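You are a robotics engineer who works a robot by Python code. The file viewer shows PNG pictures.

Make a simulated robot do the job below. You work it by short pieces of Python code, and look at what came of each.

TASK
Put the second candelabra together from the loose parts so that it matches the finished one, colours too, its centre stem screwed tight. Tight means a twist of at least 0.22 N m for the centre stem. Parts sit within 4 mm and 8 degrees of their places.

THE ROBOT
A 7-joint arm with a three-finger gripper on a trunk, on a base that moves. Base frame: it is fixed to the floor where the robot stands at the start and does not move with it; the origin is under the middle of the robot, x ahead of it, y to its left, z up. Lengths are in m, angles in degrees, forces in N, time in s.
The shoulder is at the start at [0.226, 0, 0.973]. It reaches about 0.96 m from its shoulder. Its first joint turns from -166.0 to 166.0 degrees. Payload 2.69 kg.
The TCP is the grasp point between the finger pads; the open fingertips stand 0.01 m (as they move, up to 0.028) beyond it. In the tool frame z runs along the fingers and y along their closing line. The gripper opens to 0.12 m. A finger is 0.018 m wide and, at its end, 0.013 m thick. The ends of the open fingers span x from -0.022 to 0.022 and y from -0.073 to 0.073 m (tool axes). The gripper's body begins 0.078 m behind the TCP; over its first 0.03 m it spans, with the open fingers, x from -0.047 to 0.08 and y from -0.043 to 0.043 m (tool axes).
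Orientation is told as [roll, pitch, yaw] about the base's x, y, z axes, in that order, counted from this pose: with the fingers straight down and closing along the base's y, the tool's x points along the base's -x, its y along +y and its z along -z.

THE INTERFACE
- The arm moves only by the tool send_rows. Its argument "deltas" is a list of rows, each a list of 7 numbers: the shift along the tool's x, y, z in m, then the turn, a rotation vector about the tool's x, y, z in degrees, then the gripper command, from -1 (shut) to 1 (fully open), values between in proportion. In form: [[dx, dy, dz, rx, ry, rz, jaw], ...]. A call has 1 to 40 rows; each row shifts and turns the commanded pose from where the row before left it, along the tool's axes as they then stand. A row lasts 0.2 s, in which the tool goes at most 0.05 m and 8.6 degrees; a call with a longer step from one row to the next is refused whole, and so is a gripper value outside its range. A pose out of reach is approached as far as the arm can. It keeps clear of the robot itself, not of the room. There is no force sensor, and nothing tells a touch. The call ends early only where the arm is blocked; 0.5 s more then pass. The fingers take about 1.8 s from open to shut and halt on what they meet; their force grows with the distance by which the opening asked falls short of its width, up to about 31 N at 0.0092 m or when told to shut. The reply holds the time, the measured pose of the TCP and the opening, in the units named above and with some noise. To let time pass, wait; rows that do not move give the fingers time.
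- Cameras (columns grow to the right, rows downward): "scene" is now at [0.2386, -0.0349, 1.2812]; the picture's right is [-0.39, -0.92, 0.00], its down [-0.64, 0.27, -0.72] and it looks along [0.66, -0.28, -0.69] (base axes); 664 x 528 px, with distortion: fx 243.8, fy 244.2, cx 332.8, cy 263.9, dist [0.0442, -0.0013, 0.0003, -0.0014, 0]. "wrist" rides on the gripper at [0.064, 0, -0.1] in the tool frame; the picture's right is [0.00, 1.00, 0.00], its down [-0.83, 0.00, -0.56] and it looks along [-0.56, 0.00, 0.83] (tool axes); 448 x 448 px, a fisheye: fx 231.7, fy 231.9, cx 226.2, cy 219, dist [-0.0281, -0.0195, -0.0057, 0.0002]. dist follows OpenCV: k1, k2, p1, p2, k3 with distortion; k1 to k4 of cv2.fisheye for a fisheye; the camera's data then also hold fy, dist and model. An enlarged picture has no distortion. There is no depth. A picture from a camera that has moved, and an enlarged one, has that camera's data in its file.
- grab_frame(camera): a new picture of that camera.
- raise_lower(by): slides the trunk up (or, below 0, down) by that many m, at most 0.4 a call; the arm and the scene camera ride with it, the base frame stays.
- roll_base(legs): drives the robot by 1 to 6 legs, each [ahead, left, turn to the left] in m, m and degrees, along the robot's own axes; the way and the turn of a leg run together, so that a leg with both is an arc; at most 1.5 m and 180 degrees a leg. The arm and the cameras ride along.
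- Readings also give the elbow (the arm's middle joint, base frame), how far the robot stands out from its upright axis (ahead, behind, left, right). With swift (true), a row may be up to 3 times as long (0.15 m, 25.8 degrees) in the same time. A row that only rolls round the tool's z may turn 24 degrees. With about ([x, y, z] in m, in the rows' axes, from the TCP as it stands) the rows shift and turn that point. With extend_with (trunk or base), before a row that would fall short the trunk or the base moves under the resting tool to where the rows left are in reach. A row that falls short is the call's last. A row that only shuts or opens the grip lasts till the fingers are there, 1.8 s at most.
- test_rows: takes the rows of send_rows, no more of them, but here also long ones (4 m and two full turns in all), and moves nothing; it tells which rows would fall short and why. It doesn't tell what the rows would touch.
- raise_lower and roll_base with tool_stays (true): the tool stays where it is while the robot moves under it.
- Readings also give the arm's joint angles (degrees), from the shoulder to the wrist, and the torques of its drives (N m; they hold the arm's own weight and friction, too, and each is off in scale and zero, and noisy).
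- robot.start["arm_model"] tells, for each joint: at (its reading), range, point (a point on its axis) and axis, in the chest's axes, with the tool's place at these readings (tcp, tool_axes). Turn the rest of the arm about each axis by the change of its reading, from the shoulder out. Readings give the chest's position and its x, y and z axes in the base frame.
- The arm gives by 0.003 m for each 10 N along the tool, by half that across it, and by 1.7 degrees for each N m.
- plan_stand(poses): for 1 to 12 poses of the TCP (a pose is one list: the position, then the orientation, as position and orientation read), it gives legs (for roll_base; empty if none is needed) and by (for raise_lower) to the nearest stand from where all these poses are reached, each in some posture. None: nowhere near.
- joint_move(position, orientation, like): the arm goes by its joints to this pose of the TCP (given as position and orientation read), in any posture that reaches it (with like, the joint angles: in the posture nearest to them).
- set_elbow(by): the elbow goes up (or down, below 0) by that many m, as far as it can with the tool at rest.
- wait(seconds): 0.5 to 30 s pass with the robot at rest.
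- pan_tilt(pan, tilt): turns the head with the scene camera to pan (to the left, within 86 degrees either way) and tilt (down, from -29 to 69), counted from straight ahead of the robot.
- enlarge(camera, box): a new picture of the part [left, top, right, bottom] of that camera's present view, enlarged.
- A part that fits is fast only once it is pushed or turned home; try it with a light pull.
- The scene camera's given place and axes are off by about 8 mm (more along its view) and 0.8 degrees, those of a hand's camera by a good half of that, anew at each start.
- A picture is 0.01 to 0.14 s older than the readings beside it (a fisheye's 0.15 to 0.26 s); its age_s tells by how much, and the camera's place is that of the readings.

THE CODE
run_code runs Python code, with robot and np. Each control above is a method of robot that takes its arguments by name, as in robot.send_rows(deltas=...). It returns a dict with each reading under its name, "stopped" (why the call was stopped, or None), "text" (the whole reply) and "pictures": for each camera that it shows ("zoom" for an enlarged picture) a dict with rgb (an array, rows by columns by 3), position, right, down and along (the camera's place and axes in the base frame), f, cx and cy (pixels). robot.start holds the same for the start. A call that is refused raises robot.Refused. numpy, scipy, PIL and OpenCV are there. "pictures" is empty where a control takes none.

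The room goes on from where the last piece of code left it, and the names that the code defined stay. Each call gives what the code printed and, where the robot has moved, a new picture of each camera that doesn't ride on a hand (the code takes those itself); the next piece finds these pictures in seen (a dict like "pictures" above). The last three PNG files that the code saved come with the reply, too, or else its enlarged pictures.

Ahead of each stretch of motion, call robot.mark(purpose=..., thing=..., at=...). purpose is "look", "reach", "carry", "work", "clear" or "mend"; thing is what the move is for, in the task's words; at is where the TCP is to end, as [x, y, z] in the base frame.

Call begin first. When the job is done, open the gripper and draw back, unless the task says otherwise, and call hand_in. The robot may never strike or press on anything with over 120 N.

Request:
begin()

```text
The code runs in /workdir/runs/start0.
t: 0.0
position: [0.3381, -0.3641, 1.0507]
orientation: [0.0, 0.1, 0.1]
width: 0.12
joint angles: [13.4, 112.7, 56.8, 105.0, 56.8, 112.8, 47.8]
joint torques: [-0.23, 12.13, -7.73, -2.48, 0.21, 0.08, 0.14]
elbow: [0.5334, -0.1042, 1.1281]
trunk travel left (down, up): [-0.55, 0.063]
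robot x, y, heading: [-0.0032, -0.0005, 0.2]
stands out: [0.608, 0.306, 0.306, 0.446]
chest position: [0.1257, 0.0016, 0.9731]
chest axes: [[1.0, 0.0, 0.0], [0.0, 1.0, 0.0], [0.0, 0.0, 1.0]]
head pan, tilt: [-23.0, 44.0]
at 0 s; pictures: scene
```

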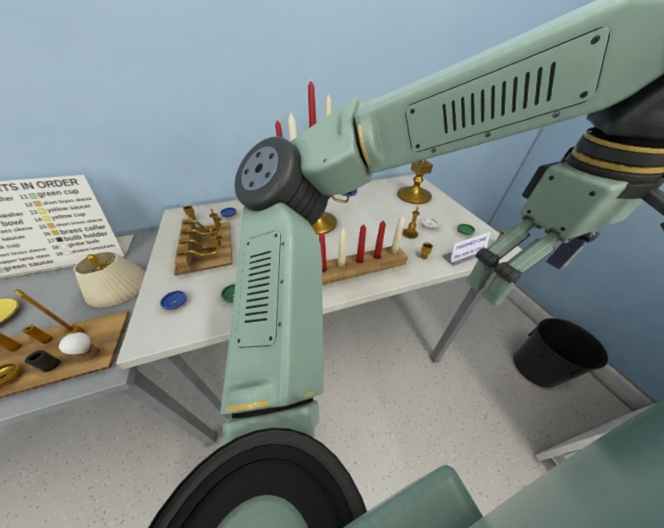

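```python
import json
from PIL import Image
print({k:v for k,v in robot.start.items() if k not in ('pictures','text')})
for k,v in robot.start['pictures'].items():
    print(k,{a:b for a,b in v.items() if a!='rgb'})
r=robot.grab_frame(camera='wrist')
p=r['pictures']['wrist']; print({a:b for a,b in p.items() if a!='rgb'})
Image.fromarray(p['rgb']).save('w0.png')
r=robot.enlarge(camera='scene',box=[300,130,520,305])
p=r['pictures']['zoom']; print({a:b for a,b in p.items() if a!='rgb'},p['rgb'].shape)
Image.fromarray(p['rgb']).save('z0.png')
r=robot.enlarge(camera='scene',box=[100,150,320,325])
p=r['pictures']['zoom']
Image.fromarray(p['rgb']).save('z1.png')
```

```text
{'stopped': None, 't': 0.0, 'position': [0.3381, -0.3641, 1.0507], 'orientation': [0.0, 0.1, 0.1], 'width': 0.12, 'joint angles': [13.4, 112.7, 56.8, 105.0, 56.8, 112.8, 47.8], 'joint torques': [-0.23, 12.13, -7.73, -2.48, 0.21, 0.08, 0.14], 'elbow': [0.5334, -0.1042, 1.1281], 'trunk travel left (down, up)': [-0.55, 0.063], 'robot x, y, heading': [-0.0032, -0.0005, 0.2], 'stands out': [0.608, 0.306, 0.306, 0.446], 'chest position': [0.1257, 0.0016, 0.9731], 'chest axes': [[1.0, 0.0, 0.0], [0.0, 1.0, 0.0], [0.0, 0.0, 1.0]], 'head pan, tilt': [-23.0, 44.0], 'arm_model': {'at': [13.44, 112.75, 56.78, 105.01, 56.8, 112.8, 47.82], 'range': [[-164.0, 164.0], [-66.0, 124.0], [-147.0, 147.0], [2.0, 147.0], [-164.0, 164.0], [-115.0, 115.0], [-172.0, 172.0]], 'point': [[0.1, 0.0, 0.1], [0.1, 0.0, 0.0], [0.1969, -0.0231, 0.0418], [0.4088, -0.1041, 0.157], [0.3644, -0.1971, 0.2195], [0.2128, -0.3642, 0.3144], [0.2128, -0.3642, 0.2444]], 'axis': [[0.0, 0.0, -1.0], [-0.2324, -0.9726, 0.0], [0.897, -0.2143, 0.3867], [0.1873, -0.608, -0.7715], [-0.6191, -0.6829, 0.3878], [0.7407, -0.6718, -0.0004], [-0.0005, 0.0, -1.0]], 'slides':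 [False, False, False, False, False, False, False], 'tcp': [0.2127, -0.3642, 0.079], 'tool_axes': [[-1.0, 0.0005, 0.0005], [0.0005, 1.0, 0.0], [-0.0005, 0.0, -1.0]]}}
scene {'position': array([ 0.2386, -0.0349,  1.2812]), 'right': array([-0.39  , -0.9208,  0.    ]), 'down': array([-0.6392,  0.2707, -0.7198]), 'along': array([ 0.6628, -0.2808, -0.6941]), 'f': 243.8, 'cx': 332.8, 'cy': 263.9, 'fy': 244.2, 'dist': array([ 0.0442, -0.0013,  0.0003, -0.0014,  0.    ]), 'model': 'radial', 'age_s': 0.047}
wrist {'position': array([ 0.2749, -0.3649,  1.1512]), 'right': array([-0.0042,  1.    , -0.0012]), 'down': array([0.832 , 0.0041, 0.5547]), 'along': array([ 0.5547,  0.0014, -0.832 ]), 'f': 231.7, 'cx': 226.2, 'cy': 219.0, 'fy': 231.9, 'dist': array([-0.0281, -0.0195, -0.0057,  0.0002]), 'model': 'fisheye', 'age_s': 0.165}
{'position': array([ 0.2749, -0.3649,  1.1512]), 'right': array([-0.0042,  1.    , -0.0012]), 'down': array([0.832 , 0.0041, 0.5547]), 'along': array([ 0.5547,  0.0014, -0.832 ]), 'f': 231.7, 'cx': 226.2, 'cy': 219.0, 'fy': 231.9, 'dist': array([-0.0281, -0.0195, -0.0057,  0.0002]), 'model': 'fisheye', 'age_s': 0.165}
{'position': array([ 0.2386, -0.0349,  1.2812]), 'right': array([-0.39  , -0.9208,  0.    ]), 'down': array([-0.6392,  0.2707, -0.7198]), 'along': array([ 0.6628, -0.2808, -0.6941]), 'f': 738.5, 'cx': 104.2, 'cy': 399.3, 'age_s': 0.047} (524, 664, 3)
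at 0 s; pictures: w0.png, z0.png, z1.png
```

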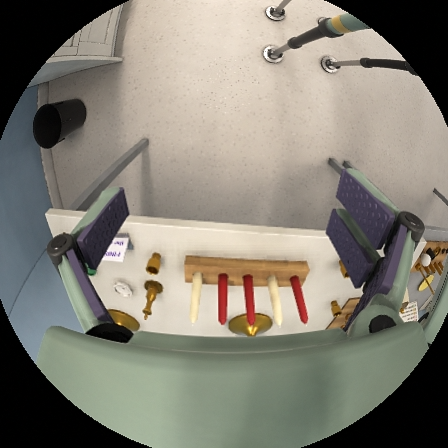

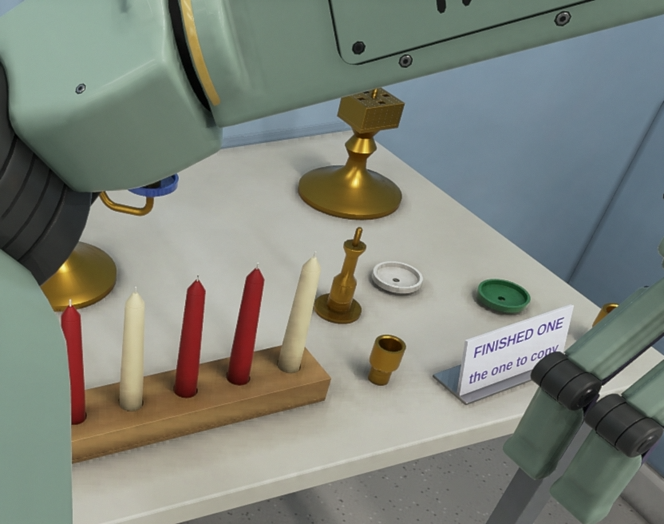

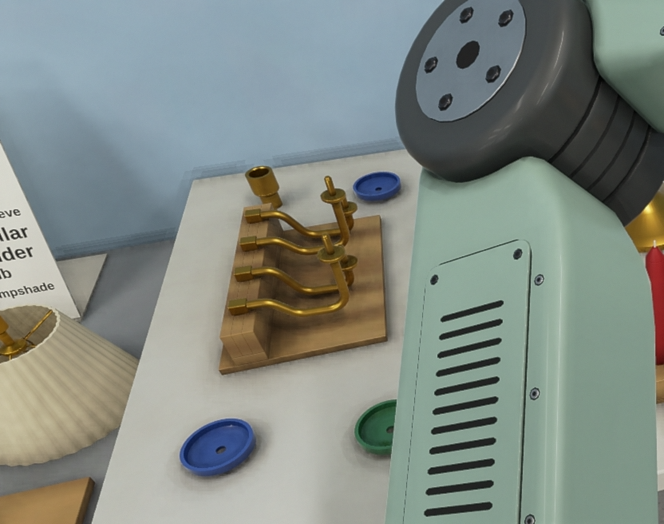

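```python
import cv2
from scipy.spatial.transform import Rotation as Rot
np.set_printoptions(precision=4,suppress=True,linewidth=150)
def ray(p,u,v):
    fx=p['f']; fy=p.get('fy',fx)
    K=np.array([[fx,0,p['cx']],[0,fy,p['cy']],[0,0,1.]])
    m=p.get('model')
    pt=np.array([[[u,v]]],float)
    if m=='fisheye':
        x=(u-p['cx'])/fx;y=(v-p['cy'])/fy
        rd=np.hypot(x,y);th=rd;k=p['dist']
        for i in range(30):
            th=rd/(1+k[0]*th**2+k[1]*th**4+k[2]*th**6+k[3]*th**8)
        d=np.array([x/max(rd,1e-9)*np.sin(th),y/max(rd,1e-9)*np.sin(th),np.cos(th)])
    elif m=='radial':
        x,y=cv2.undistortPoints(pt,K,np.array(p['dist']))[0,0]; d=np.array([x,y,1])
    else:
        d=np.array([(u-p['cx'])/fx,(v-p['cy'])/fy,1])
    w=d[0]*np.array(p['right'])+d[1]*np.array(p['down'])+d[2]*np.array(p['along'])
    return np.array(p['position']),w/np.linalg.norm(w)
def proj(p,X):
    X=np.atleast_2d(np.array(X,float))-np.array(p['position'])
    c=np.stack([X@p['right'],X@p['down'],X@p['along']],1)
    fx=p['f']; fy=p.get('fy',fx); m=p.get('model')
    if m=='fisheye':
        r=np.hypot(c[:,0],c[:,1]);th=np.arctan2(r,c[:,2]);k=p['dist']
        rd=th*(1+k[0]*th**2+k[1]*th**4+k[2]*th**6+k[3]*th**8)
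        x=c[:,0]/np.maximum(r,1e-9)*rd;y=c[:,1]/np.maximum(r,1e-9)*rd
    else:
        x=c[:,0]/c[:,2];y=c[:,1]/c[:,2]
        if m=='radial':
            k1,k2,p1,p2,k3=p['dist'];r2=x*x+y*y;f=1+k1*r2+k2*r2*r2+k3*r2**3
            x,y=x*f+2*p1*x*y+p2*(r2+2*x*x),y*f+p1*(r2+2*y*y)+2*p2*x*y
    return np.stack([x*fx+p['cx'],y*fy+p['cy']],1)
def onz(p,u,v,z):
    o,d=ray(p,u,v);return o+d*(z-o[2])/d[2]
def tri(*obs):
    A=np.zeros((3,3));b=np.zeros(3);L=[]
    for p,u,v in obs:
        o,d=ray(p,u,v);M=np.eye(3)-np.outer(d,d);A+=M;b+=M@o;L.append((o,M))
    X=np.linalg.solve(A,b)
    return X,np.array([np.linalg.norm(M@(X-o)) for o,M in L])
P={}
def zoom(cam,box,name=None,save=True):
    p=robot.enlarge(camera=cam,box=[int(b) for b in box])['pictures']['zoom']
    if name:
        P[name]=p
        if save: Image.fromarray(p['rgb']).save(name+'.png')
    return p
def grab(cam,name=None,save=True,scale=1):
    p=robot.grab_frame(camera=cam)['pictures'][cam]
    if name:
        P[name]=p
        if save:
            im=Image.fromarray(p['rgb'])
            if scale!=1: im=im.resize((im.width*scale,im.height*scale),Image.BICUBIC)
            im.save(name+'.png')
    return p
s0=robot.start['pictures']['scene'];w0=robot.start['pictures']['wrist']
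print(tri((s0,426,256),(w0,154,257)))
print(tri((s0,430,223),(w0,123,288)))
for uv in [(117,364),(165,209),(425,172),(500,232),(415,197),(320,223),(173,300),(205,260)]:
    print(uv,onz(s0,*uv,0.75))
zoom('wrist',[60,200,240,380],'a');zoom('wrist',[200,200,380,380],'b');zoom('scene',[250,70,390,182],'c')
```

```text
(array([ 0.6644, -0.5455,  0.7439]), array([0.0022, 0.0022]))
(array([ 0.8201, -0.6893,  0.7333]), array([0.0035, 0.0035]))
(117, 364) [0.6421 0.2956 0.75  ]
(165, 209) [1.2946 0.2409 0.75  ]
(425, 172) [ 1.1795 -0.9405  0.75  ]
(500, 232) [ 0.6642 -0.8614  0.75  ]
(415, 197) [ 0.9913 -0.7417  0.75  ]
(320, 223) [ 0.9702 -0.2922  0.75  ]
(173, 300) [0.7846 0.1974 0.75  ]
(205, 260) [0.9191 0.1137 0.75  ]
at 0 s; pictures: a.png, b.png, c.png
```

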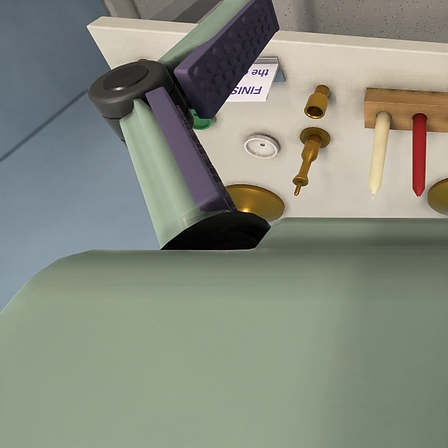

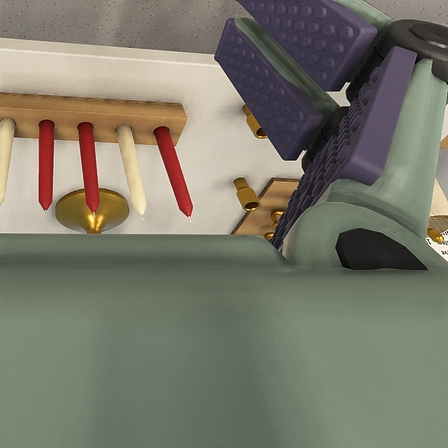

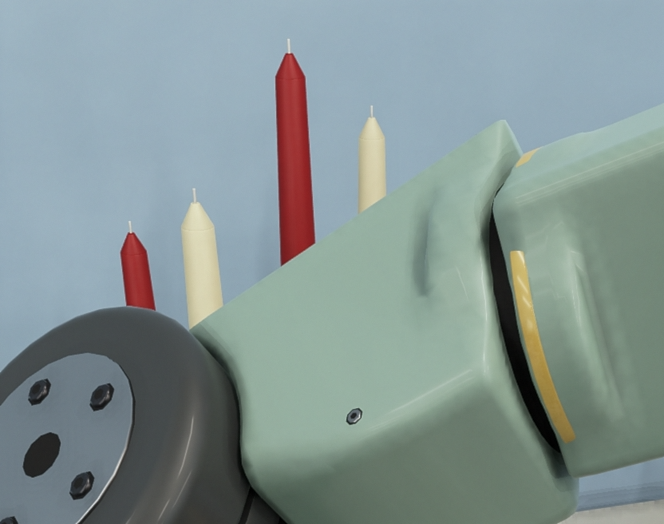

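```python
AM=robot.start['arm_model']
q0=np.array(AM['at']);PT=np.array(AM['point']);AX=np.array(AM['axis']);AX/=np.linalg.norm(AX,axis=1)[:,None]
RNG=np.array(AM['range'])
def fk(q,full=False):
    R=np.eye(3);t=np.zeros(3);pts=[];axs=[]
    for i in range(7):
        pts.append(R@PT[i]+t);axs.append(R@AX[i])
        Ri=Rot.from_rotvec(AX[i]*np.radians(q[i]-q0[i])).as_matrix()
        ti=PT[i]-Ri@PT[i]
        t=R@ti+t;R=R@Ri
    tcp=R@np.array(AM['tcp'])+t
    Rt=R@np.array(AM['tool_axes']).T
    if full: return tcp,Rt,np.array(pts),np.array(axs)
    return tcp,Rt
tcp,Rt,pts,axs=fk(q0,True)
print(tcp,Rt,pts)
print(fk(np.zeros(7),True))
from scipy.optimize import least_squares
def ik(p,R,qi,w=1e-3,qref=None):
    qref=qi if qref is None else qref
    def f(q):
        a,b=fk(q)
        return np.r_[(a-p)*10,Rot.from_matrix(b@R.T).as_rotvec()*2,w*np.radians(q-qref)]
    s=least_squares(f,np.clip(qi,RNG[:,0]+.01,RNG[:,1]-.01),bounds=(RNG[:,0],RNG[:,1]),x_scale=50)
    a,b=fk(s.x)
    return s.x,np.linalg.norm(a-p),np.degrees(Rot.from_matrix(b@R.T).magnitude())
rng=np.random.default_rng(0)
sols=[]
for i in range(60):
    q,e,er=ik(tcp,Rt,rng.uniform(RNG[:,0],RNG[:,1]))
    if e<1e-3 and er<.2: sols.append((q,fk(q,True)[2][3]+[0.1257,0,0.9731]))
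for q,e in sorted(sols,key=lambda s:s[1][2]): print(q.round(0),e)
```

```text
[ 0.2127 -0.3642  0.079 ] [[-1.      0.0005 -0.0005]
 [ 0.0005  1.      0.    ]
 [ 0.0005  0.     -1.    ]] [[ 0.1     0.      0.1   ]
 [ 0.1     0.      0.    ]
 [ 0.1969 -0.0231  0.0418]
 [ 0.4088 -0.1041  0.157 ]
 [ 0.3644 -0.1971  0.2195]
 [ 0.2128 -0.3642  0.3144]
 [ 0.2128 -0.3642  0.2444]]
(array([ 0.1   ,  0.    , -0.9554]), array([[-1.    ,  0.0001, -0.    ],
       [ 0.0001,  1.    , -0.    ],
       [ 0.    , -0.    , -1.    ]]), array([[ 0.1   ,  0.    ,  0.1   ],
       [ 0.1   ,  0.    , -0.    ],
       [ 0.1   ,  0.0001, -0.108 ],
       [ 0.1353, -0.    , -0.36  ],
       [ 0.1   , -0.    , -0.4752],
       [ 0.1   ,  0.0001, -0.72  ],
       [ 0.1   ,  0.    , -0.79  ]]), array([[ 0.    ,  0.    , -1.    ],
       [ 0.    , -1.    ,  0.    ],
       [-0.    ,  0.    , -1.    ],
       [-0.    , -1.    ,  0.    ],
       [-0.    , -0.0001, -1.    ],
       [-0.0001, -1.    ,  0.    ],
       [-0.    , -0.    , -1.    ]]))
[  15.  111.   55.  105. -122. -115. -134.] [ 0.537  -0.1134  1.1184]
[  15.  111.   55.  105. -122. -115. -134.] [ 0.537  -0.1134  1.1184]
[ 15. 111.  55. 105.  58. 115.  46.] [ 0.5369 -0.1134  1.1184]
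[ 15. 111.  55. 105.  58. 115.  46.] [ 0.5369 -0.1134  1.1184]
[ 15. 111.  55. 105.  58. 115.  46.] [ 0.5369 -0.1134  1.1184]
[ 15. 111.  55. 105.  58. 115.  46.] [ 0.5369 -0.1134  1.1184]
[ 15. 111.  55. 105.  58. 115.  46.] [ 0.5369 -0.1134  1.1184]
[ 131.  111.  -55.  105.  122. -115.  -12.] [ 0.033  -0.2694  1.1186]
[ 131.  111.  -55.  105.  122. -115.  -12.] [ 0.033  -0.2694  1.1186]
[ 131.  111.  -55.  105.  122. -115.  -12.] [ 0.033  -0.2694  1.1186]
[ 131.  111.  -55.  105.  122. -115.  -12.] [ 0.033  -0.2694  1.1186]
[ 131.  111.  -55.  105.  122. -115.  -12.] [ 0.033  -0.2694  1.1186]
[ 131.  111.  -55.  105.  122. -115.  -12.] [ 0.033  -0.2694  1.1186]
[131. 111. -55. 105. -58. 115. 168.] [ 0.033  -0.2693  1.1187]
[131. 111. -55. 105. -58. 115. 168.] [ 0.033  -0.2693  1.1187]
[131. 111. -55. 105. -58. 115. 168.] [ 0.033  -0.2693  1.1187]
[131. 111. -55. 105. -58. 115. 168.] [ 0.033  -0.2693  1.1187]
[ 132.  112.  -56.  105.  123. -114.  -13.] [ 0.0309 -0.2639  1.1257]
[ 14. 112.  56. 105.  57. 114.  47.] [ 0.5354 -0.1072  1.1262]
[   9.  119.   61.  105. -127. -107. -128.] [ 0.5232 -0.0792  1.163 ]
[   6.  124.   63.  105. -131. -103. -124.] [ 0.5108 -0.0625  1.1868]
[  6. 124.  63. 105.  49. 102.  56.] [ 0.5105 -0.0622  1.1873]
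[   6.  124.   63.  105. -131. -102. -124.] [ 0.5104 -0.062   1.1875]
[139. 124. -63. 105. -49. 102. 158.] [ 0.026  -0.2121  1.1875]
[  6. 124.  63. 105.  49. 102.  56.] [ 0.5103 -0.062   1.1875]
[   6.  124.   63.  105. -131. -102. -124.] [ 0.5103 -0.0619  1.1875]
[   6.  124.   63.  105. -131. -102. -124.] [ 0.5103 -0.0619  1.1875]
[140. 124. -63. 105. -49. 102. 158.] [ 0.026  -0.212   1.1876]
[140. 124. -63. 105. -49. 102. 158.] [ 0.026  -0.212   1.1876]
at 0 s; pictures: none, as the robot has not moved
```

```python
for i in range(5):
    r=robot.grab_frame(camera='wrist')
    print({k:v for k,v in r.items() if k not in('pictures','text')},r['pictures']['wrist']['position'],r['pictures']['wrist']['along'])
print(r['text'])
for uv in [(117,364),(165,209),(425,172),(500,232),(415,197),(320,223),(173,300),(205,260),(440,283)]:
    print(uv,onz(s0,*uv,0.73))
for uv in [(47,209),(130,215),(230,222),(330,230),(425,240)]:
    print(uv,onz(w0,*uv,0.73))
for uv in [(432,360),(215,440),(560,380)]:
    print(uv,onz(s0,*uv,0.0))
for uv in [(147,140),(332,160),(60,120),(120,58),(273,55),(330,65),(275,12),(50,190),(45,100)]:
    print('floor',uv,onz(w0,*uv,0.0))
```

```text
{'stopped': None, 'taken': ''} [ 0.2749 -0.3649  1.1512] [ 0.5547  0.0014 -0.832 ]
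{'stopped': None, 'taken': ''} [ 0.2749 -0.3649  1.1512] [ 0.5547  0.0014 -0.832 ]
{'stopped': None, 'taken': ''} [ 0.2749 -0.3649  1.1512] [ 0.5547  0.0014 -0.832 ]
{'stopped': None, 'taken': ''} [ 0.2749 -0.3649  1.1512] [ 0.5547  0.0014 -0.832 ]
{'stopped': None, 'taken': ''} [ 0.2749 -0.3649  1.1512] [ 0.5547  0.0014 -0.832 ]
taken
(117, 364) [0.6573 0.308  0.73  ]
(165, 209) [1.3343 0.2513 0.73  ]
(425, 172) [ 1.215  -0.9746  0.73  ]
(500, 232) [ 0.6802 -0.8925  0.73  ]
(415, 197) [ 1.0197 -0.7683  0.73  ]
(320, 223) [ 0.9977 -0.3018  0.73  ]
(173, 300) [0.8052 0.2062 0.73  ]
(205, 260) [0.9447 0.1193 0.73  ]
(440, 283) [ 0.5641 -0.5214  0.73  ]
(47, 209) [ 0.5248 -0.8626  0.73  ]
(130, 215) [ 0.5457 -0.5862  0.73  ]
(230, 222) [ 0.5636 -0.3558  0.73  ]
(330, 230) [ 0.5868 -0.1102  0.73  ]
(425, 240) [0.6398 0.3259 0.73  ]
(432, 360) [ 0.5776 -0.7533  0.    ]
(215, 440) [ 0.6653  0.3273 -0.    ]
(560, 380) [ 0.2655 -1.2661  0.    ]
floor (147, 140) [ 0.5473 -0.7802  0.    ]
floor (332, 160) [0.643  0.2274 0.    ]
floor (60, 120) [ 0.3347 -1.3624  0.    ]
floor (120, 58) [ 0.0642 -0.9059  0.    ]
floor (273, 55) [ 0.1054 -0.1445  0.    ]
floor (330, 65) [0.1056 0.1575 0.    ]
floor (275, 12) [-0.1616 -0.1319  0.    ]
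floor (50, 190) [ 0.802  -1.6119  0.    ]
floor (45, 100) [ 0.1602 -1.4925  0.    ]
at 0 s; pictures: none, as the robot has not moved
```

```python
R0=np.diag([-1.,1,-1])
def RR(roll=0,pitch=0,yaw=0): return Rot.from_euler('xyz',[roll,pitch,yaw],degrees=True).as_matrix()@R0
def rpy(R): return Rot.from_matrix(R@R0.T).as_euler('xyz',degrees=True)
S={'p':np.array(robot.start['position']),'R':RR(*robot.start['orientation']),'jaw':1.0,'last':robot.start}
LOG=[]
def jaw_of(w): return float(np.clip(w/0.06-1,-1,1))
def mkrows(wps,p=None,R=None,jaw=None,step=0.04,astep=7.5,smooth=True):
    # wps: list of (pos, R, jaw or None[, step]); a flowing path through them
    p=S['p'].copy() if p is None else np.array(p,float); R=S['R'].copy() if R is None else R; jaw=S['jaw'] if jaw is None else jaw
    rows=[];poses=[]
    for w in wps:
        p1=np.array(w[0],float) if w[0] is not None else p.copy(); R1=w[1] if w[1] is not None else R.copy()
        j1=jaw if (len(w)<3 or w[2] is None) else w[2]
        st=w[3] if len(w)>3 else step
        rv=Rot.from_matrix(R1@R.T).as_rotvec()
        ang=np.degrees(np.linalg.norm(rv))
        n=int(max(1,np.ceil(np.linalg.norm(p1-p)/st-1e-6),np.ceil(ang/astep-1e-6)))
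        pa,Ra,ja=p.copy(),R.copy(),jaw
        for i in range(1,n+1):
            s=i/n
            pn=pa+(p1-pa)*s;Rn=Rot.from_rotvec(rv*s).as_matrix()@Ra
            d=R.T@(pn-p);dr=Rot.from_matrix(R.T@Rn).as_rotvec(degrees=True)
            jaw=ja+(j1-ja)*s
            rows.append([*map(float,d),*map(float,dr),float(jaw)]);p,R=pn,Rn;poses.append((p.copy(),R.copy(),jaw))
    return rows,poses
def show(r):
    print('t',r['t'],'pos',r['position'],'ori',r['orientation'],'w',r['width'],'stopped',r['stopped'])
    print('   q',r['joint angles'],'tau',r['joint torques'],'base',r['robot x, y, heading'],'chest z',r['chest position'][2])
def send(rows,poses,quiet=False,**kw):
    r=None
    for k in range(0,len(rows),40):
        r=robot.send_rows(deltas=rows[k:k+40],**kw)
        S['last']=r;LOG.append({a:b for a,b in r.items() if a!='pictures'})
        if r['stopped']:
            S['p']=np.array(r['position']);S['R']=RR(*r['orientation']);S['jaw']=rows[k][6]
            print('STOPPED',r['text']);return r
        S['p'],S['R'],S['jaw']=poses[min(k+40,len(rows))-1]
    if not quiet:
        show(r);print('   err mm',(np.array(r['position'])-S['p'])*1000,'deg',Rot.from_matrix(RR(*r['orientation'])@S['R'].T).as_rotvec(degrees=True))
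    return r
def go(wps,step=0.04,astep=7.5,quiet=False,**kw):
    rows,poses=mkrows(wps,step=step,astep=astep);return send(rows,poses,quiet=quiet,**kw)
def test(wps,step=0.04,astep=7.5):
    rows,poses=mkrows(wps,step=step,astep=astep)
    if len(rows)>40: rows,poses=mkrows(wps,step=step*len(rows)/32,astep=astep*len(rows)/32)
    r=robot.test_rows(deltas=rows);print(len(rows),r['text']);return r
wps=[([0.52,-0.28,1.04],RR(0,0,15)),([0.62,-0.10,1.02],RR(0,0,35)),([0.65,0.10,1.0],RR(0,0,55))]
r=test(wps);print(r)
q=q0.copy()
for p_,R_,j_ in mkrows(wps)[1]:
    q,e,er=ik(p_-[0.1257,0.0016,0.9731],R_,q)
    print(p_,q.round(0),fk(q,True)[2][3]+[0.1257,0,0.9731],round(e,4))
```

```text
18 every row is in reach
{'stopped': None, 'text': 'every row is in reach', 'every row is in reach': '', 'pictures': {}}
[ 0.3684 -0.3501  1.0489] [  9. 111.  56. 106.  58. 114.  49.] [ 0.5455 -0.0815  1.1212] 0.0
[ 0.3987 -0.3361  1.0471] [  5. 110.  55. 106.  59. 115.  51.] [ 0.554  -0.0579  1.1135] 0.0
[ 0.4291 -0.3221  1.0454] [  0. 109.  56. 106.  59. 115.  53.] [ 0.5583 -0.0308  1.112 ] 0.0
[ 0.4594 -0.308   1.0436] [ -4. 109.  56. 105.  60. 115.  56.] [ 0.5602 -0.0057  1.1107] 0.0
[ 0.4897 -0.294   1.0418] [ -8. 109.  57. 104.  61. 115.  59.] [0.5603 0.017  1.1094] 0.0
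[ 0.52 -0.28  1.04] [-11. 109.  58. 102.  62. 115.  62.] [0.5592 0.0368 1.1083] 0.0
[ 0.5367 -0.25    1.0367] [-17. 108.  57. 104.  62. 115.  63.] [0.5555 0.0686 1.1048] 0.0
[ 0.5533 -0.22    1.0333] [-22. 108.  57. 105.  62. 115.  64.] [0.549  0.0991 1.1015] 0.0
[ 0.57 -0.19  1.03] [-27. 107.  57. 106.  62. 115.  65.] [0.5401 0.1278 1.0982] 0.0
[ 0.5867 -0.16    1.0267] [-32. 107.  57. 106.  62. 115.  66.] [0.5294 0.1541 1.0951] 0.0
[ 0.6033 -0.13    1.0233] [-36. 106.  57. 106.  63. 115.  68.] [0.5174 0.1778 1.0922] 0.0
[ 0.62 -0.1   1.02] [-40. 106.  58. 105.  64. 115.  70.] [0.5049 0.1984 1.0894] 0.0
[ 0.625  -0.0667  1.0167] [-45. 105.  58. 106.  64. 115.  71.] [0.4877 0.2223 1.0862] 0.0
[ 0.63   -0.0333  1.0133] [-50. 105.  58. 106.  65. 115.  73.] [0.4694 0.2436 1.0831] 0.0
[0.635 0.    1.01 ] [-54. 104.  58. 106.  66. 115.  74.] [0.4508 0.2622 1.0801] 0.0
[0.64   0.0333 1.0067] [-58. 104.  59. 105.  67. 115.  76.] [0.4325 0.2779 1.0772] 0.0
[0.645  0.0667 1.0033] [-62. 104.  60. 104.  68. 115.  78.] [0.4152 0.291  1.0745] 0.0
[0.65 0.1  1.  ] [-65. 103.  60. 102.  69. 115.  80.] [0.3993 0.3015 1.0719] 0.0
at 0 s; pictures: scene
```

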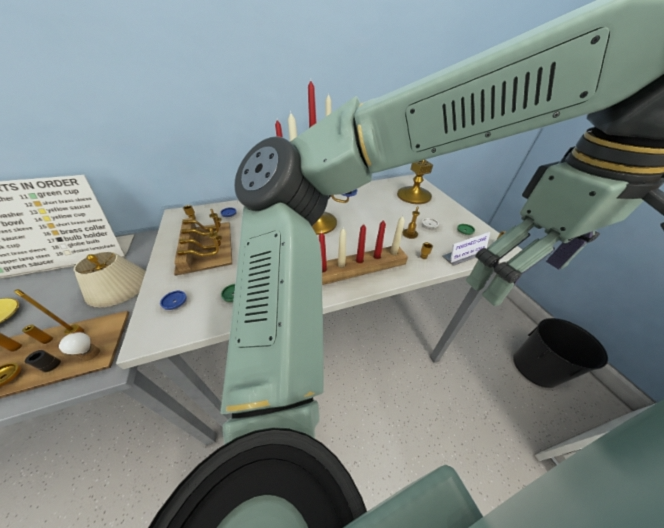

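```python
wps=[([0.52,-0.28,1.04],RR(0,0,15)),([0.62,-0.10,1.02],RR(0,0,35)),([0.66,0.14,1.0],RR(0,0,55))]
robot.mark(purpose='reach',thing='candelabra arms in their rack',at=[0.66,0.14,1.0])
r=go(wps);print(r.keys())
grab('wrist','w1',scale=2)
```

```text
t 4.3 pos [0.6621, 0.1377, 1.0004] ori [-0.4, 0.1, 54.9] w 0.12 stopped None
   q [-70.3, 108.3, 66.0, 97.9, 67.1, 109.5, 89.5] tau [-0.22, 14.84, -8.79, -1.24, 0.34, 0.01, 0.11] base [-0.0032, -0.0005, 0.2] chest z 0.9741
   err mm [ 2.1 -2.3  0.4] deg [-0.3116 -0.27   -0.0997]
dict_keys(['stopped', 'text', 't', 'position', 'orientation', 'width', 'joint angles', 'joint torques', 'elbow', "joints allow a turn about the tool's z of", 'trunk travel left (down, up)', 'robot x, y, heading', 'stands out', 'chest position', 'chest axes', 'head pan, tilt', 'pictures'])
at 4 s; pictures: scene, w1.png
```

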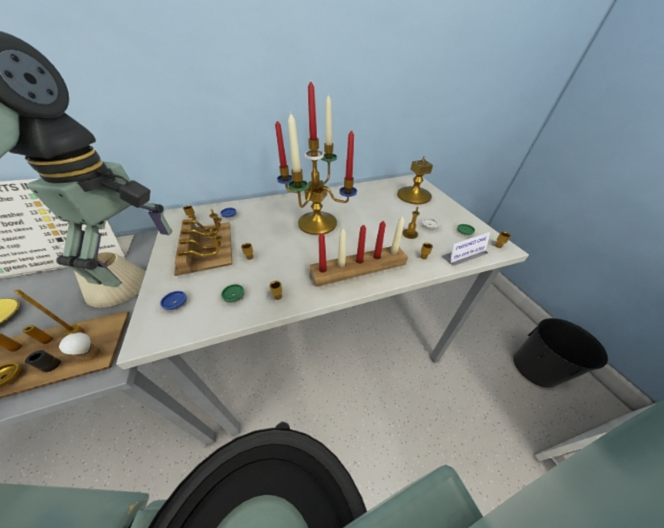

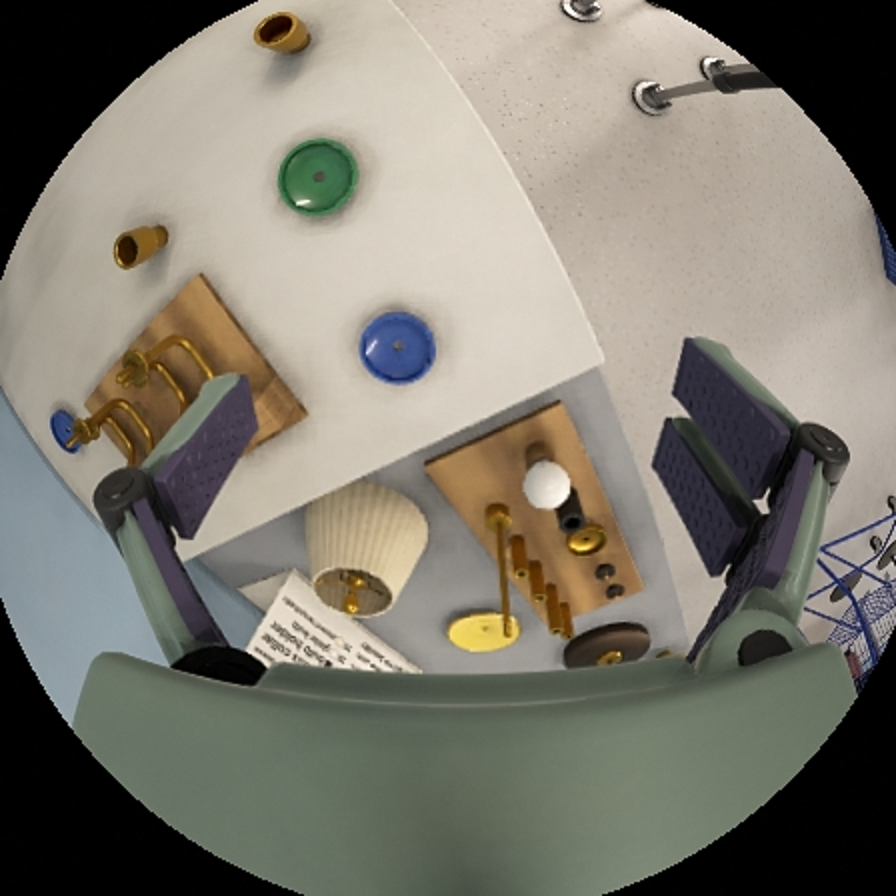

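```python
P['s1']=seen['scene'];print({a:b for a,b in seen['scene'].items() if a!='rgb'})
print(r['text'])
zoom('scene',[262,135,372,222],'f1');zoom('scene',[262,160,372,247],'f2');zoom('scene',[380,148,460,212],'h1')
```

```text
{'position': array([ 0.2385, -0.0352,  1.282 ]), 'right': array([-0.3901, -0.9208, -0.0002]), 'down': array([-0.6391,  0.2709, -0.7198]), 'along': array([ 0.6628, -0.2807, -0.6942]), 'f': 243.8, 'cx': 332.8, 'cy': 263.9, 'fy': 244.2, 'dist': array([ 0.0442, -0.0013,  0.0003, -0.0014,  0.    ]), 'model': 'radial', 'age_s': 0.024}
t: 4.3
position: [0.6621, 0.1377, 1.0004]
orientation: [-0.4, 0.1, 54.9]
width: 0.12
joint angles: [-70.3, 108.3, 66.0, 97.9, 67.1, 109.5, 89.5]
joint torques: [-0.22, 14.84, -8.79, -1.24, 0.34, 0.01, 0.11]
elbow: [0.3708, 0.3089, 1.0994]
joints allow a turn about the tool's z of: [80.0, -60.0]
trunk travel left (down, up): [-0.55, 0.063]
robot x, y, heading: [-0.0032, -0.0005, 0.2]
stands out: [0.732, 0.306, 0.377, 0.306]
chest position: [0.1255, -0.0007, 0.9741]
chest axes: [[1.0, -0.0001, 0.0], [0.0001, 1.0, 0.0002], [0.0, -0.0002, 1.0]]
head pan, tilt: [-23.0, 44.0]
at 4 s; pictures: f1.png, f2.png, h1.png
```

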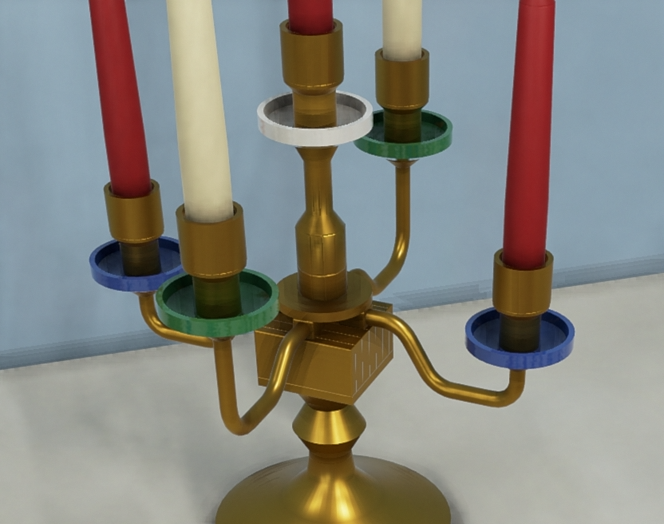

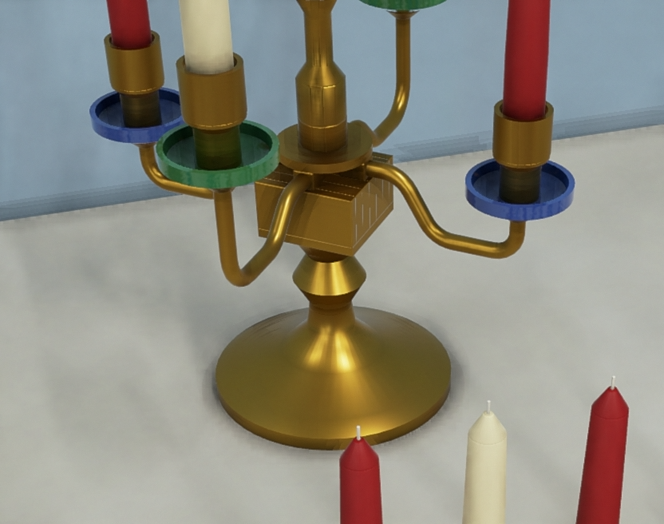

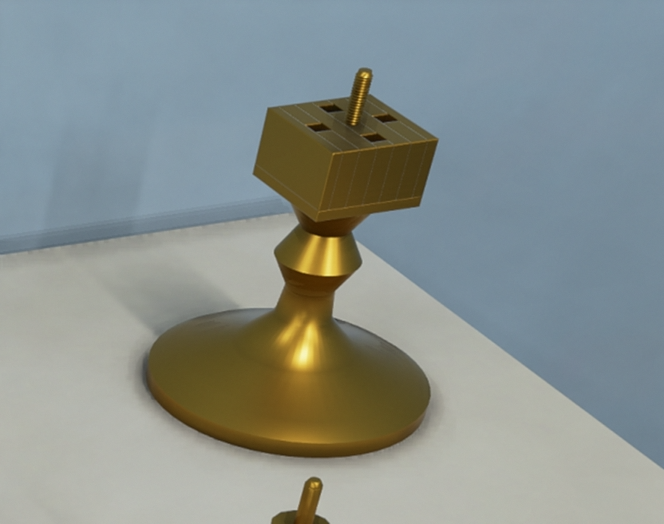

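```python
zoom('scene',[155,195,265,282],'r1');zoom('scene',[395,195,520,285],'r2');zoom('scene',[300,205,420,295],'r3')
```

```text
at 4 s; pictures: r1.png, r2.png, r3.png
```

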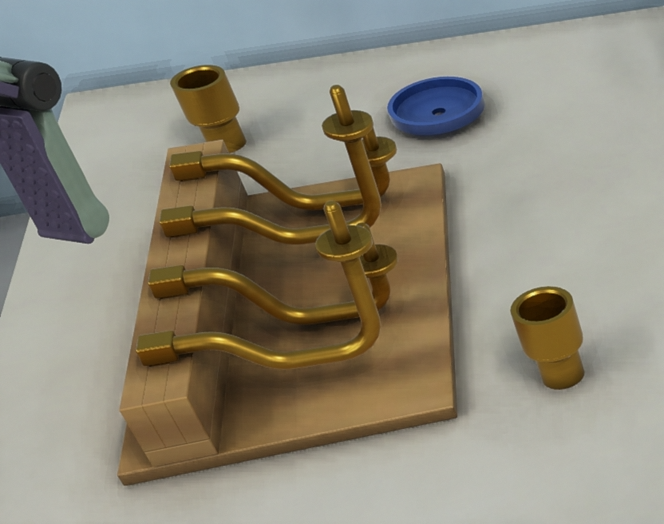

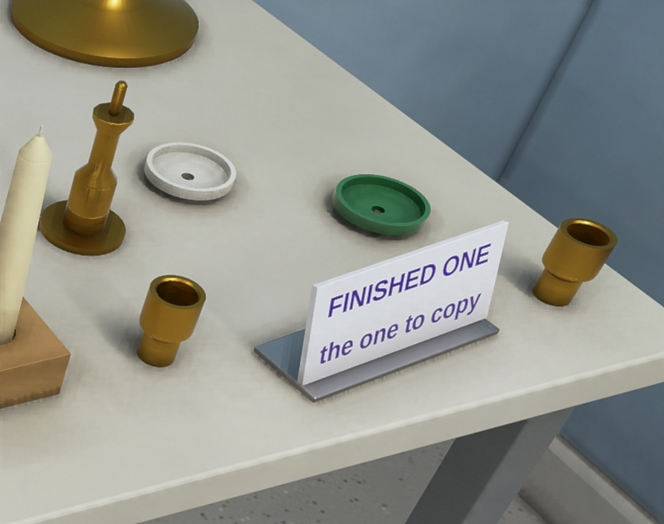

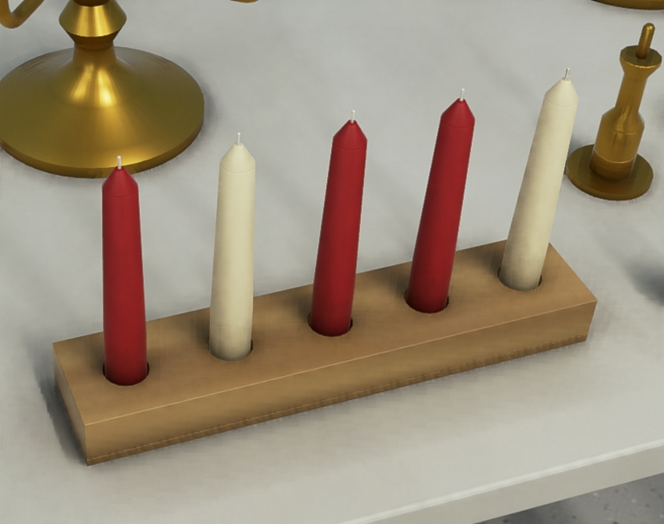

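```python
zoom('scene',[150,240,300,330],'r4');zoom('wrist',[20,100,170,250],'w1a');zoom('wrist',[100,0,250,200],'w1b')
```

```text
at 4 s; pictures: r4.png, w1a.png, w1b.png
```

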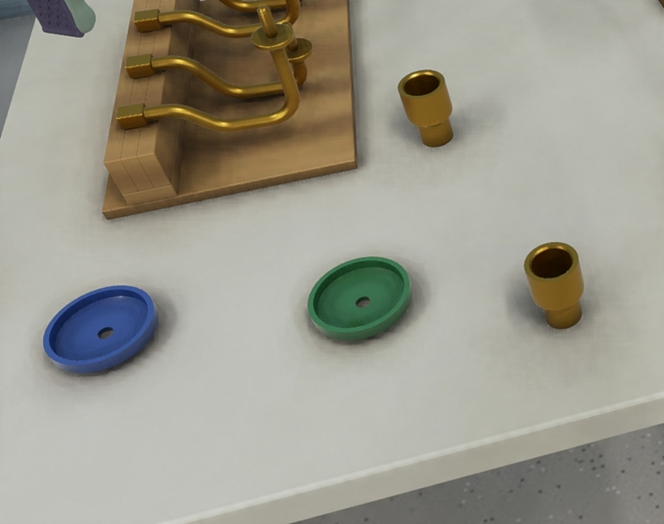

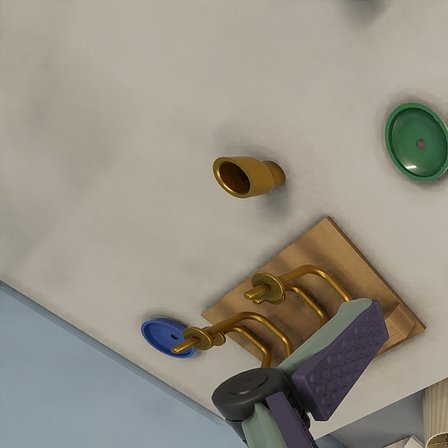

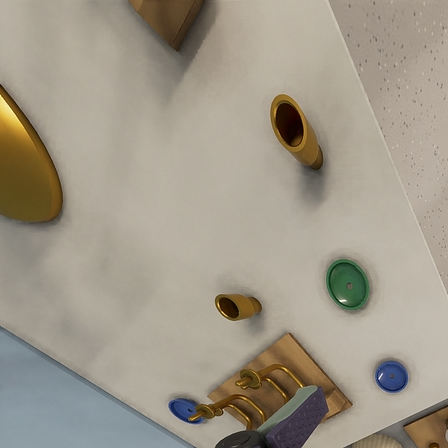

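```python
w1=P['w1']
print('blue',tri((P['r4'],105.5,333),(w1,398.5/2-.25,346/2-.25)))
print('green',tri((P['r4'],363,302),(P['w1a'],420.5,143.5)))
print('cupA top',tri((P['r4'],551.5,260),(P['w1b'],288.5,122)))
print('cupB top',tri((P['r1'],543,304.5),(P['w1a'],231.5,177.5)))
print('blue2',tri((P['r1'],438,111),(P['w1a'],174,337)))
print('rack corner',tri((P['r1'],456,407),(P['w1a'],329,216)))
print('rack corner far',tri((P['r1'],442,164),(P['w1a'],202,315)))
print('tip1',tri((P['r1'],331,205),(P['w1a'],247,295)))
print('tip3',tri((P['r1'],337,89),(P['w1a'],174,350)))
print('table corner',tri((P['s1'],117,363),(w1,302,181)))
```

```text
blue (array([0.7265, 0.1658, 0.8021]), array([0.0054, 0.0054]))
green (array([0.6937, 0.0377, 0.805 ]), array([0.0037, 0.0037]))
cupA top (array([ 0.6462, -0.0608,  0.8446]), array([0.002, 0.002]))
cupB top (array([ 0.8119, -0.0212,  0.8503]), array([0.002, 0.002]))
blue2 (array([1.0396, 0.0085, 0.8255]), array([0.0004, 0.0004]))
rack corner (array([0.7986, 0.0284, 0.8147]), array([0.0013, 0.0013]))
rack corner far (array([0.9885, 0.0124, 0.823 ]), array([0.0004, 0.0004]))
tip1 (array([0.8213, 0.0478, 0.9184]), array([0.0013, 0.0013]))
tip3 (array([0.9081, 0.0397, 0.9211]), array([0.0001, 0.0001]))
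table corner (array([0.6114, 0.2643, 0.7922]), array([0.0049, 0.0049]))
at 4 s; pictures: none, as the robot has not moved
```

```python
a_=np.arctan2(2,3)
RCM=np.array([[0,1,0],[-np.cos(a_),0,-np.sin(a_)],[-np.sin(a_),0,np.cos(a_)]]).T  # camera axes in tool frame (columns)
TCM=np.array([0.064,0,-0.1])
def camR(p): 
    M=np.array([p['right'],p['down'],p['along']]).T
    U,_,Vt=np.linalg.svd(M);return U@Vt
def tool_from_cam(p):
    Rt=camR(p)@RCM.T;return np.array(p['position'])-Rt@TCM,Rt
def tool_from_q(r):
    a,b=fk(np.array(r['joint angles']));C=np.array(r['chest axes']).T
    return np.array(r['chest position'])+C@a,C@b
for i in range(4):
    r=robot.wait(seconds=0.5);p=grab('wrist');a,b=tool_from_cam(p);c,d=tool_from_q(r);s=grab('scene')
    print(r['position'],r['orientation'],'| cam',a,rpy(b),'| fk',c,rpy(d),r['chest position'],r['robot x, y, heading'],s['position'],r['joint angles'])
```

```text
[0.6623, 0.138, 1.0007] [-0.3, -0.1, 54.8] | cam [0.6614 0.1366 0.999 ] [-0.3087 -0.0905 55.1072] | fk [0.6614 0.1368 1.0008] [-0.3085 -0.0685 54.835 ] [0.1255, -0.0005, 0.9741] [-0.0032, -0.0005, 0.2] [ 0.2386 -0.0349  1.282 ] [-70.2, 108.4, 66.0, 97.9, 67.2, 109.5, 89.5]
[0.6623, 0.1379, 1.0007] [-0.3, -0.1, 54.8] | cam [0.6614 0.1365 0.9991] [-0.3081 -0.1033 55.0945] | fk [0.6611 0.1364 1.0006] [-0.2699 -0.1    54.7483] [0.1255, -0.0005, 0.9741] [-0.0032, -0.0005, 0.2] [ 0.2386 -0.0349  1.282 ] [-70.2, 108.4, 66.0, 98.0, 67.2, 109.5, 89.5]
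[0.6623, 0.1379, 1.0007] [-0.3, -0.1, 54.8] | cam [0.6614 0.1365 0.9991] [-0.3095 -0.0974 55.0936] | fk [0.6614 0.1368 1.0008] [-0.3085 -0.0685 54.835 ] [0.1255, -0.0005, 0.9741] [-0.0032, -0.0005, 0.2] [ 0.2386 -0.0349  1.282 ] [-70.2, 108.4, 66.0, 97.9, 67.2, 109.5, 89.5]
[0.6623, 0.1379, 1.0007] [-0.3, -0.1, 54.8] | cam [0.6614 0.1365 0.999 ] [-0.3104 -0.0961 55.0973] | fk [0.6614 0.1368 1.0008] [-0.3085 -0.0685 54.835 ] [0.1255, -0.0005, 0.9741] [-0.0032, -0.0005, 0.2] [ 0.2386 -0.0349  1.282 ] [-70.2, 108.4, 66.0, 97.9, 67.2, 109.5, 89.5]
at 6 s; pictures: scene
```

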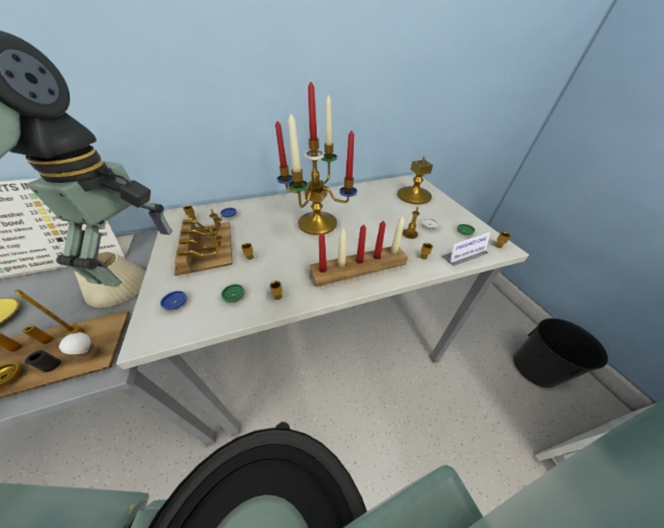

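```python
ZT=0.803
def atxy(p,u,v,xy):
    o,d=ray(p,u,v);t=((np.array(xy)-o[:2])@d[:2])/(d[:2]@d[:2]);return o+d*t
s1=P['s1']
for n,(pp,u,v) in dict(c_fl=(s1,117,363),c_bl=(s1,165,209),c_br=(s1,425,172),c_fr=(s1,528,255),blue1=(P['r4'],105.5,333),green1=(P['r4'],363,302),blue2=(P['r1'],438,111),
   white=(P['r2'],188,177),green2=(P['r2'],378,210),cupA=(P['r4'],563,316),cupB=(P['r1'],563,373),cupC=(P['r1'],228,138),cupD=(P['r2'],157,354),cupE=(P['r2'],553,293),stem=(P['r2'],83,231),
   base=(P['h1'],288,385),fin=(P['f2'],333,378),sign1=(P['r2'],255,350),sign2=(P['r2'],313,401),sign3=(P['r2'],499,332)).items():
    print(n,onz(pp,u,v,ZT))
b=onz(P['h1'],288,385,ZT)
print('base edge',onz(P['h1'],147,370,ZT),onz(P['h1'],430,400,ZT))
print('hub top',atxy(P['h1'],354,122,b[:2]),'stud tip',atxy(P['h1'],365,69,b[:2]))
zh=atxy(P['h1'],354,122,b[:2])[2]
for uv in [(267,108),(332,153),(439,140),(372,95),(331,108),(318,127),(373,138),(386,118)]: print(uv,onz(P['h1'],*uv,zh))
f=onz(P['f2'],333,378,ZT)
print('fin top',atxy(P['c'],289,40,f[:2]),'white pan',atxy(P['f1'],315,112,f[:2]),'cup top',atxy(P['f1'],311,27,f[:2]),'flange',atxy(P['f1'],325,288,f[:2]))
st=onz(P['r2'],83,231,ZT);print('stem tip',atxy(P['r2'],122,82,st[:2]),'collar',atxy(P['r2'],114,113,st[:2]))
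for uv in [(126,373),(231,350),(331,326),(427,303),(521,281)]: print('candle',onz(P['r3'],*uv,ZT+0.025))
c=onz(P['r3'],126,373,ZT+.025);print(atxy(P['r3'],119,167,c[:2]))
```

```text
c_fl [0.6047 0.2633 0.803 ]
c_bl [1.1908 0.2136 0.803 ]
c_br [ 1.0865 -0.8514  0.803 ]
c_fr [ 0.511  -0.7594  0.803 ]
blue1 [0.7252 0.1709 0.803 ]
green1 [0.6932 0.0411 0.803 ]
blue2 [1.0783 0.0107 0.803 ]
white [ 0.7447 -0.6047  0.803 ]
green2 [ 0.6722 -0.6876  0.803 ]
cupA [ 0.6407 -0.0578  0.803 ]
cupB [ 0.8157 -0.0192  0.803 ]
cupC [1.0961 0.1257 0.803 ]
cupD [ 0.6192 -0.4832  0.803 ]
cupE [ 0.574  -0.7196  0.803 ]
stem [ 0.7242 -0.5116  0.803 ]
base [ 0.9287 -0.6776  0.803 ]
fin [ 0.9012 -0.2585  0.803 ]
sign1 [ 0.6013 -0.5335  0.803 ]
sign2 [ 0.5587 -0.5342  0.803 ]
sign3 [ 0.5613 -0.6652  0.803 ]
base edge [ 0.9677 -0.6235  0.803 ] [ 0.8903 -0.731   0.803 ]
hub top [ 0.9288 -0.6775  0.9291] stud tip [ 0.9294 -0.6768  0.9516]
(267, 108) [ 0.9565 -0.6518  0.9291]
(332, 153) [ 0.9054 -0.648   0.9291]
(439, 140) [ 0.8986 -0.699   0.9291]
(372, 95) [ 0.9504 -0.7041  0.9291]
(331, 108) [ 0.9454 -0.678   0.9291]
(318, 127) [ 0.9304 -0.6596  0.9291]
(373, 138) [ 0.9114 -0.6742  0.9291]
(386, 118) [ 0.9269 -0.6933  0.9291]
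fin top [ 0.9003 -0.2612  1.1913] white pan [ 0.9006 -0.2603  1.0302] cup top [ 0.9005 -0.2604  1.0665] flange [ 0.9004 -0.2607  0.9451]
stem tip [ 0.7248 -0.511   0.9028] collar [ 0.7247 -0.5112  0.8835]
candle [ 0.6606 -0.1855  0.828 ]
candle [ 0.6554 -0.2374  0.828 ]
candle [ 0.6516 -0.2892  0.828 ]
candle [ 0.6477 -0.3408  0.828 ]
candle [ 0.6435 -0.3929  0.828 ]
[ 0.6604 -0.186   0.948 ]
at 6 s; pictures: none, as the robot has not moved
```

```python
for sgn in (1,-1):
    rr=robot.test_rows(deltas=[[0,0,0,0,0,sgn*10,1]]*36);print(sgn,rr['text'])
print(r['text'])
print(robot.plan_stand(poses=[[0.93,-0.66,0.94,0,0,83],[0.93,-0.72,0.94,0,0,-97],[0.98,-0.68,0.94,0,0,-7],[0.88,-0.67,0.94,0,0,173],[1.04,-0.69,1.05,0,0,0]])['text'])
print(robot.plan_stand(poses=[[0.83,0.1,0.86,0,0,-97],[0.96,0.09,0.86,0,0,-97]])['text'])
zoom('scene',[170,225,230,272],'r5');zoom('scene',[403,152,443,184],'h2');zoom('scene',[290,175,350,222],'f3')
```

```text
1 would fall short: row 9, 10, 11, 12, 13, 14, 15, 16, 17, 18, 19, 20, 21, 22, 23, 24, 25, 26, 27 (row 9: joint 6, 7 at its end (1 is at the shoulder); short by 0.001 m and 5.0 degrees; another posture of the arm reaches the last pose; with extend_with the robot looks for a place from which the rows are in reach)
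-1 would fall short: row 27, 28, 29, 30, 31, 32, 33, 34, 35, 36 (row 27: the arm would meet the robot's body; short by 0.0 m and 3.0 degrees; another posture of the arm reaches the last pose; with extend_with the robot looks for a place from which the rows are in reach)
t: 6.3
position: [0.6623, 0.1379, 1.0007]
orientation: [-0.3, -0.1, 54.8]
width: 0.12
joint angles: [-70.2, 108.4, 66.0, 97.9, 67.2, 109.5, 89.5]
joint torques: [-0.29, 14.35, -8.91, -1.39, 0.25, 0.1, 0.16]
elbow: [0.37, 0.3074, 1.1014]
trunk travel left (down, up): [-0.55, 0.063]
robot x, y, heading: [-0.0032, -0.0005, 0.2]
stands out: [0.732, 0.306, 0.377, 0.306]
chest position: [0.1255, -0.0005, 0.9741]
chest axes: [[1.0, 0.0, 0.0], [0.0, 1.0, 0.0], [0.0, 0.0, 1.0]]
head pan, tilt: [-23.0, 44.0]
legs: [[0.375, -0.45, 0.0]]
by: 0.0
legs: [[0.225, 0.0, 0.0]]
by: 0.0
at 6 s; pictures: scene, r5.png, h2.png, f3.png
```

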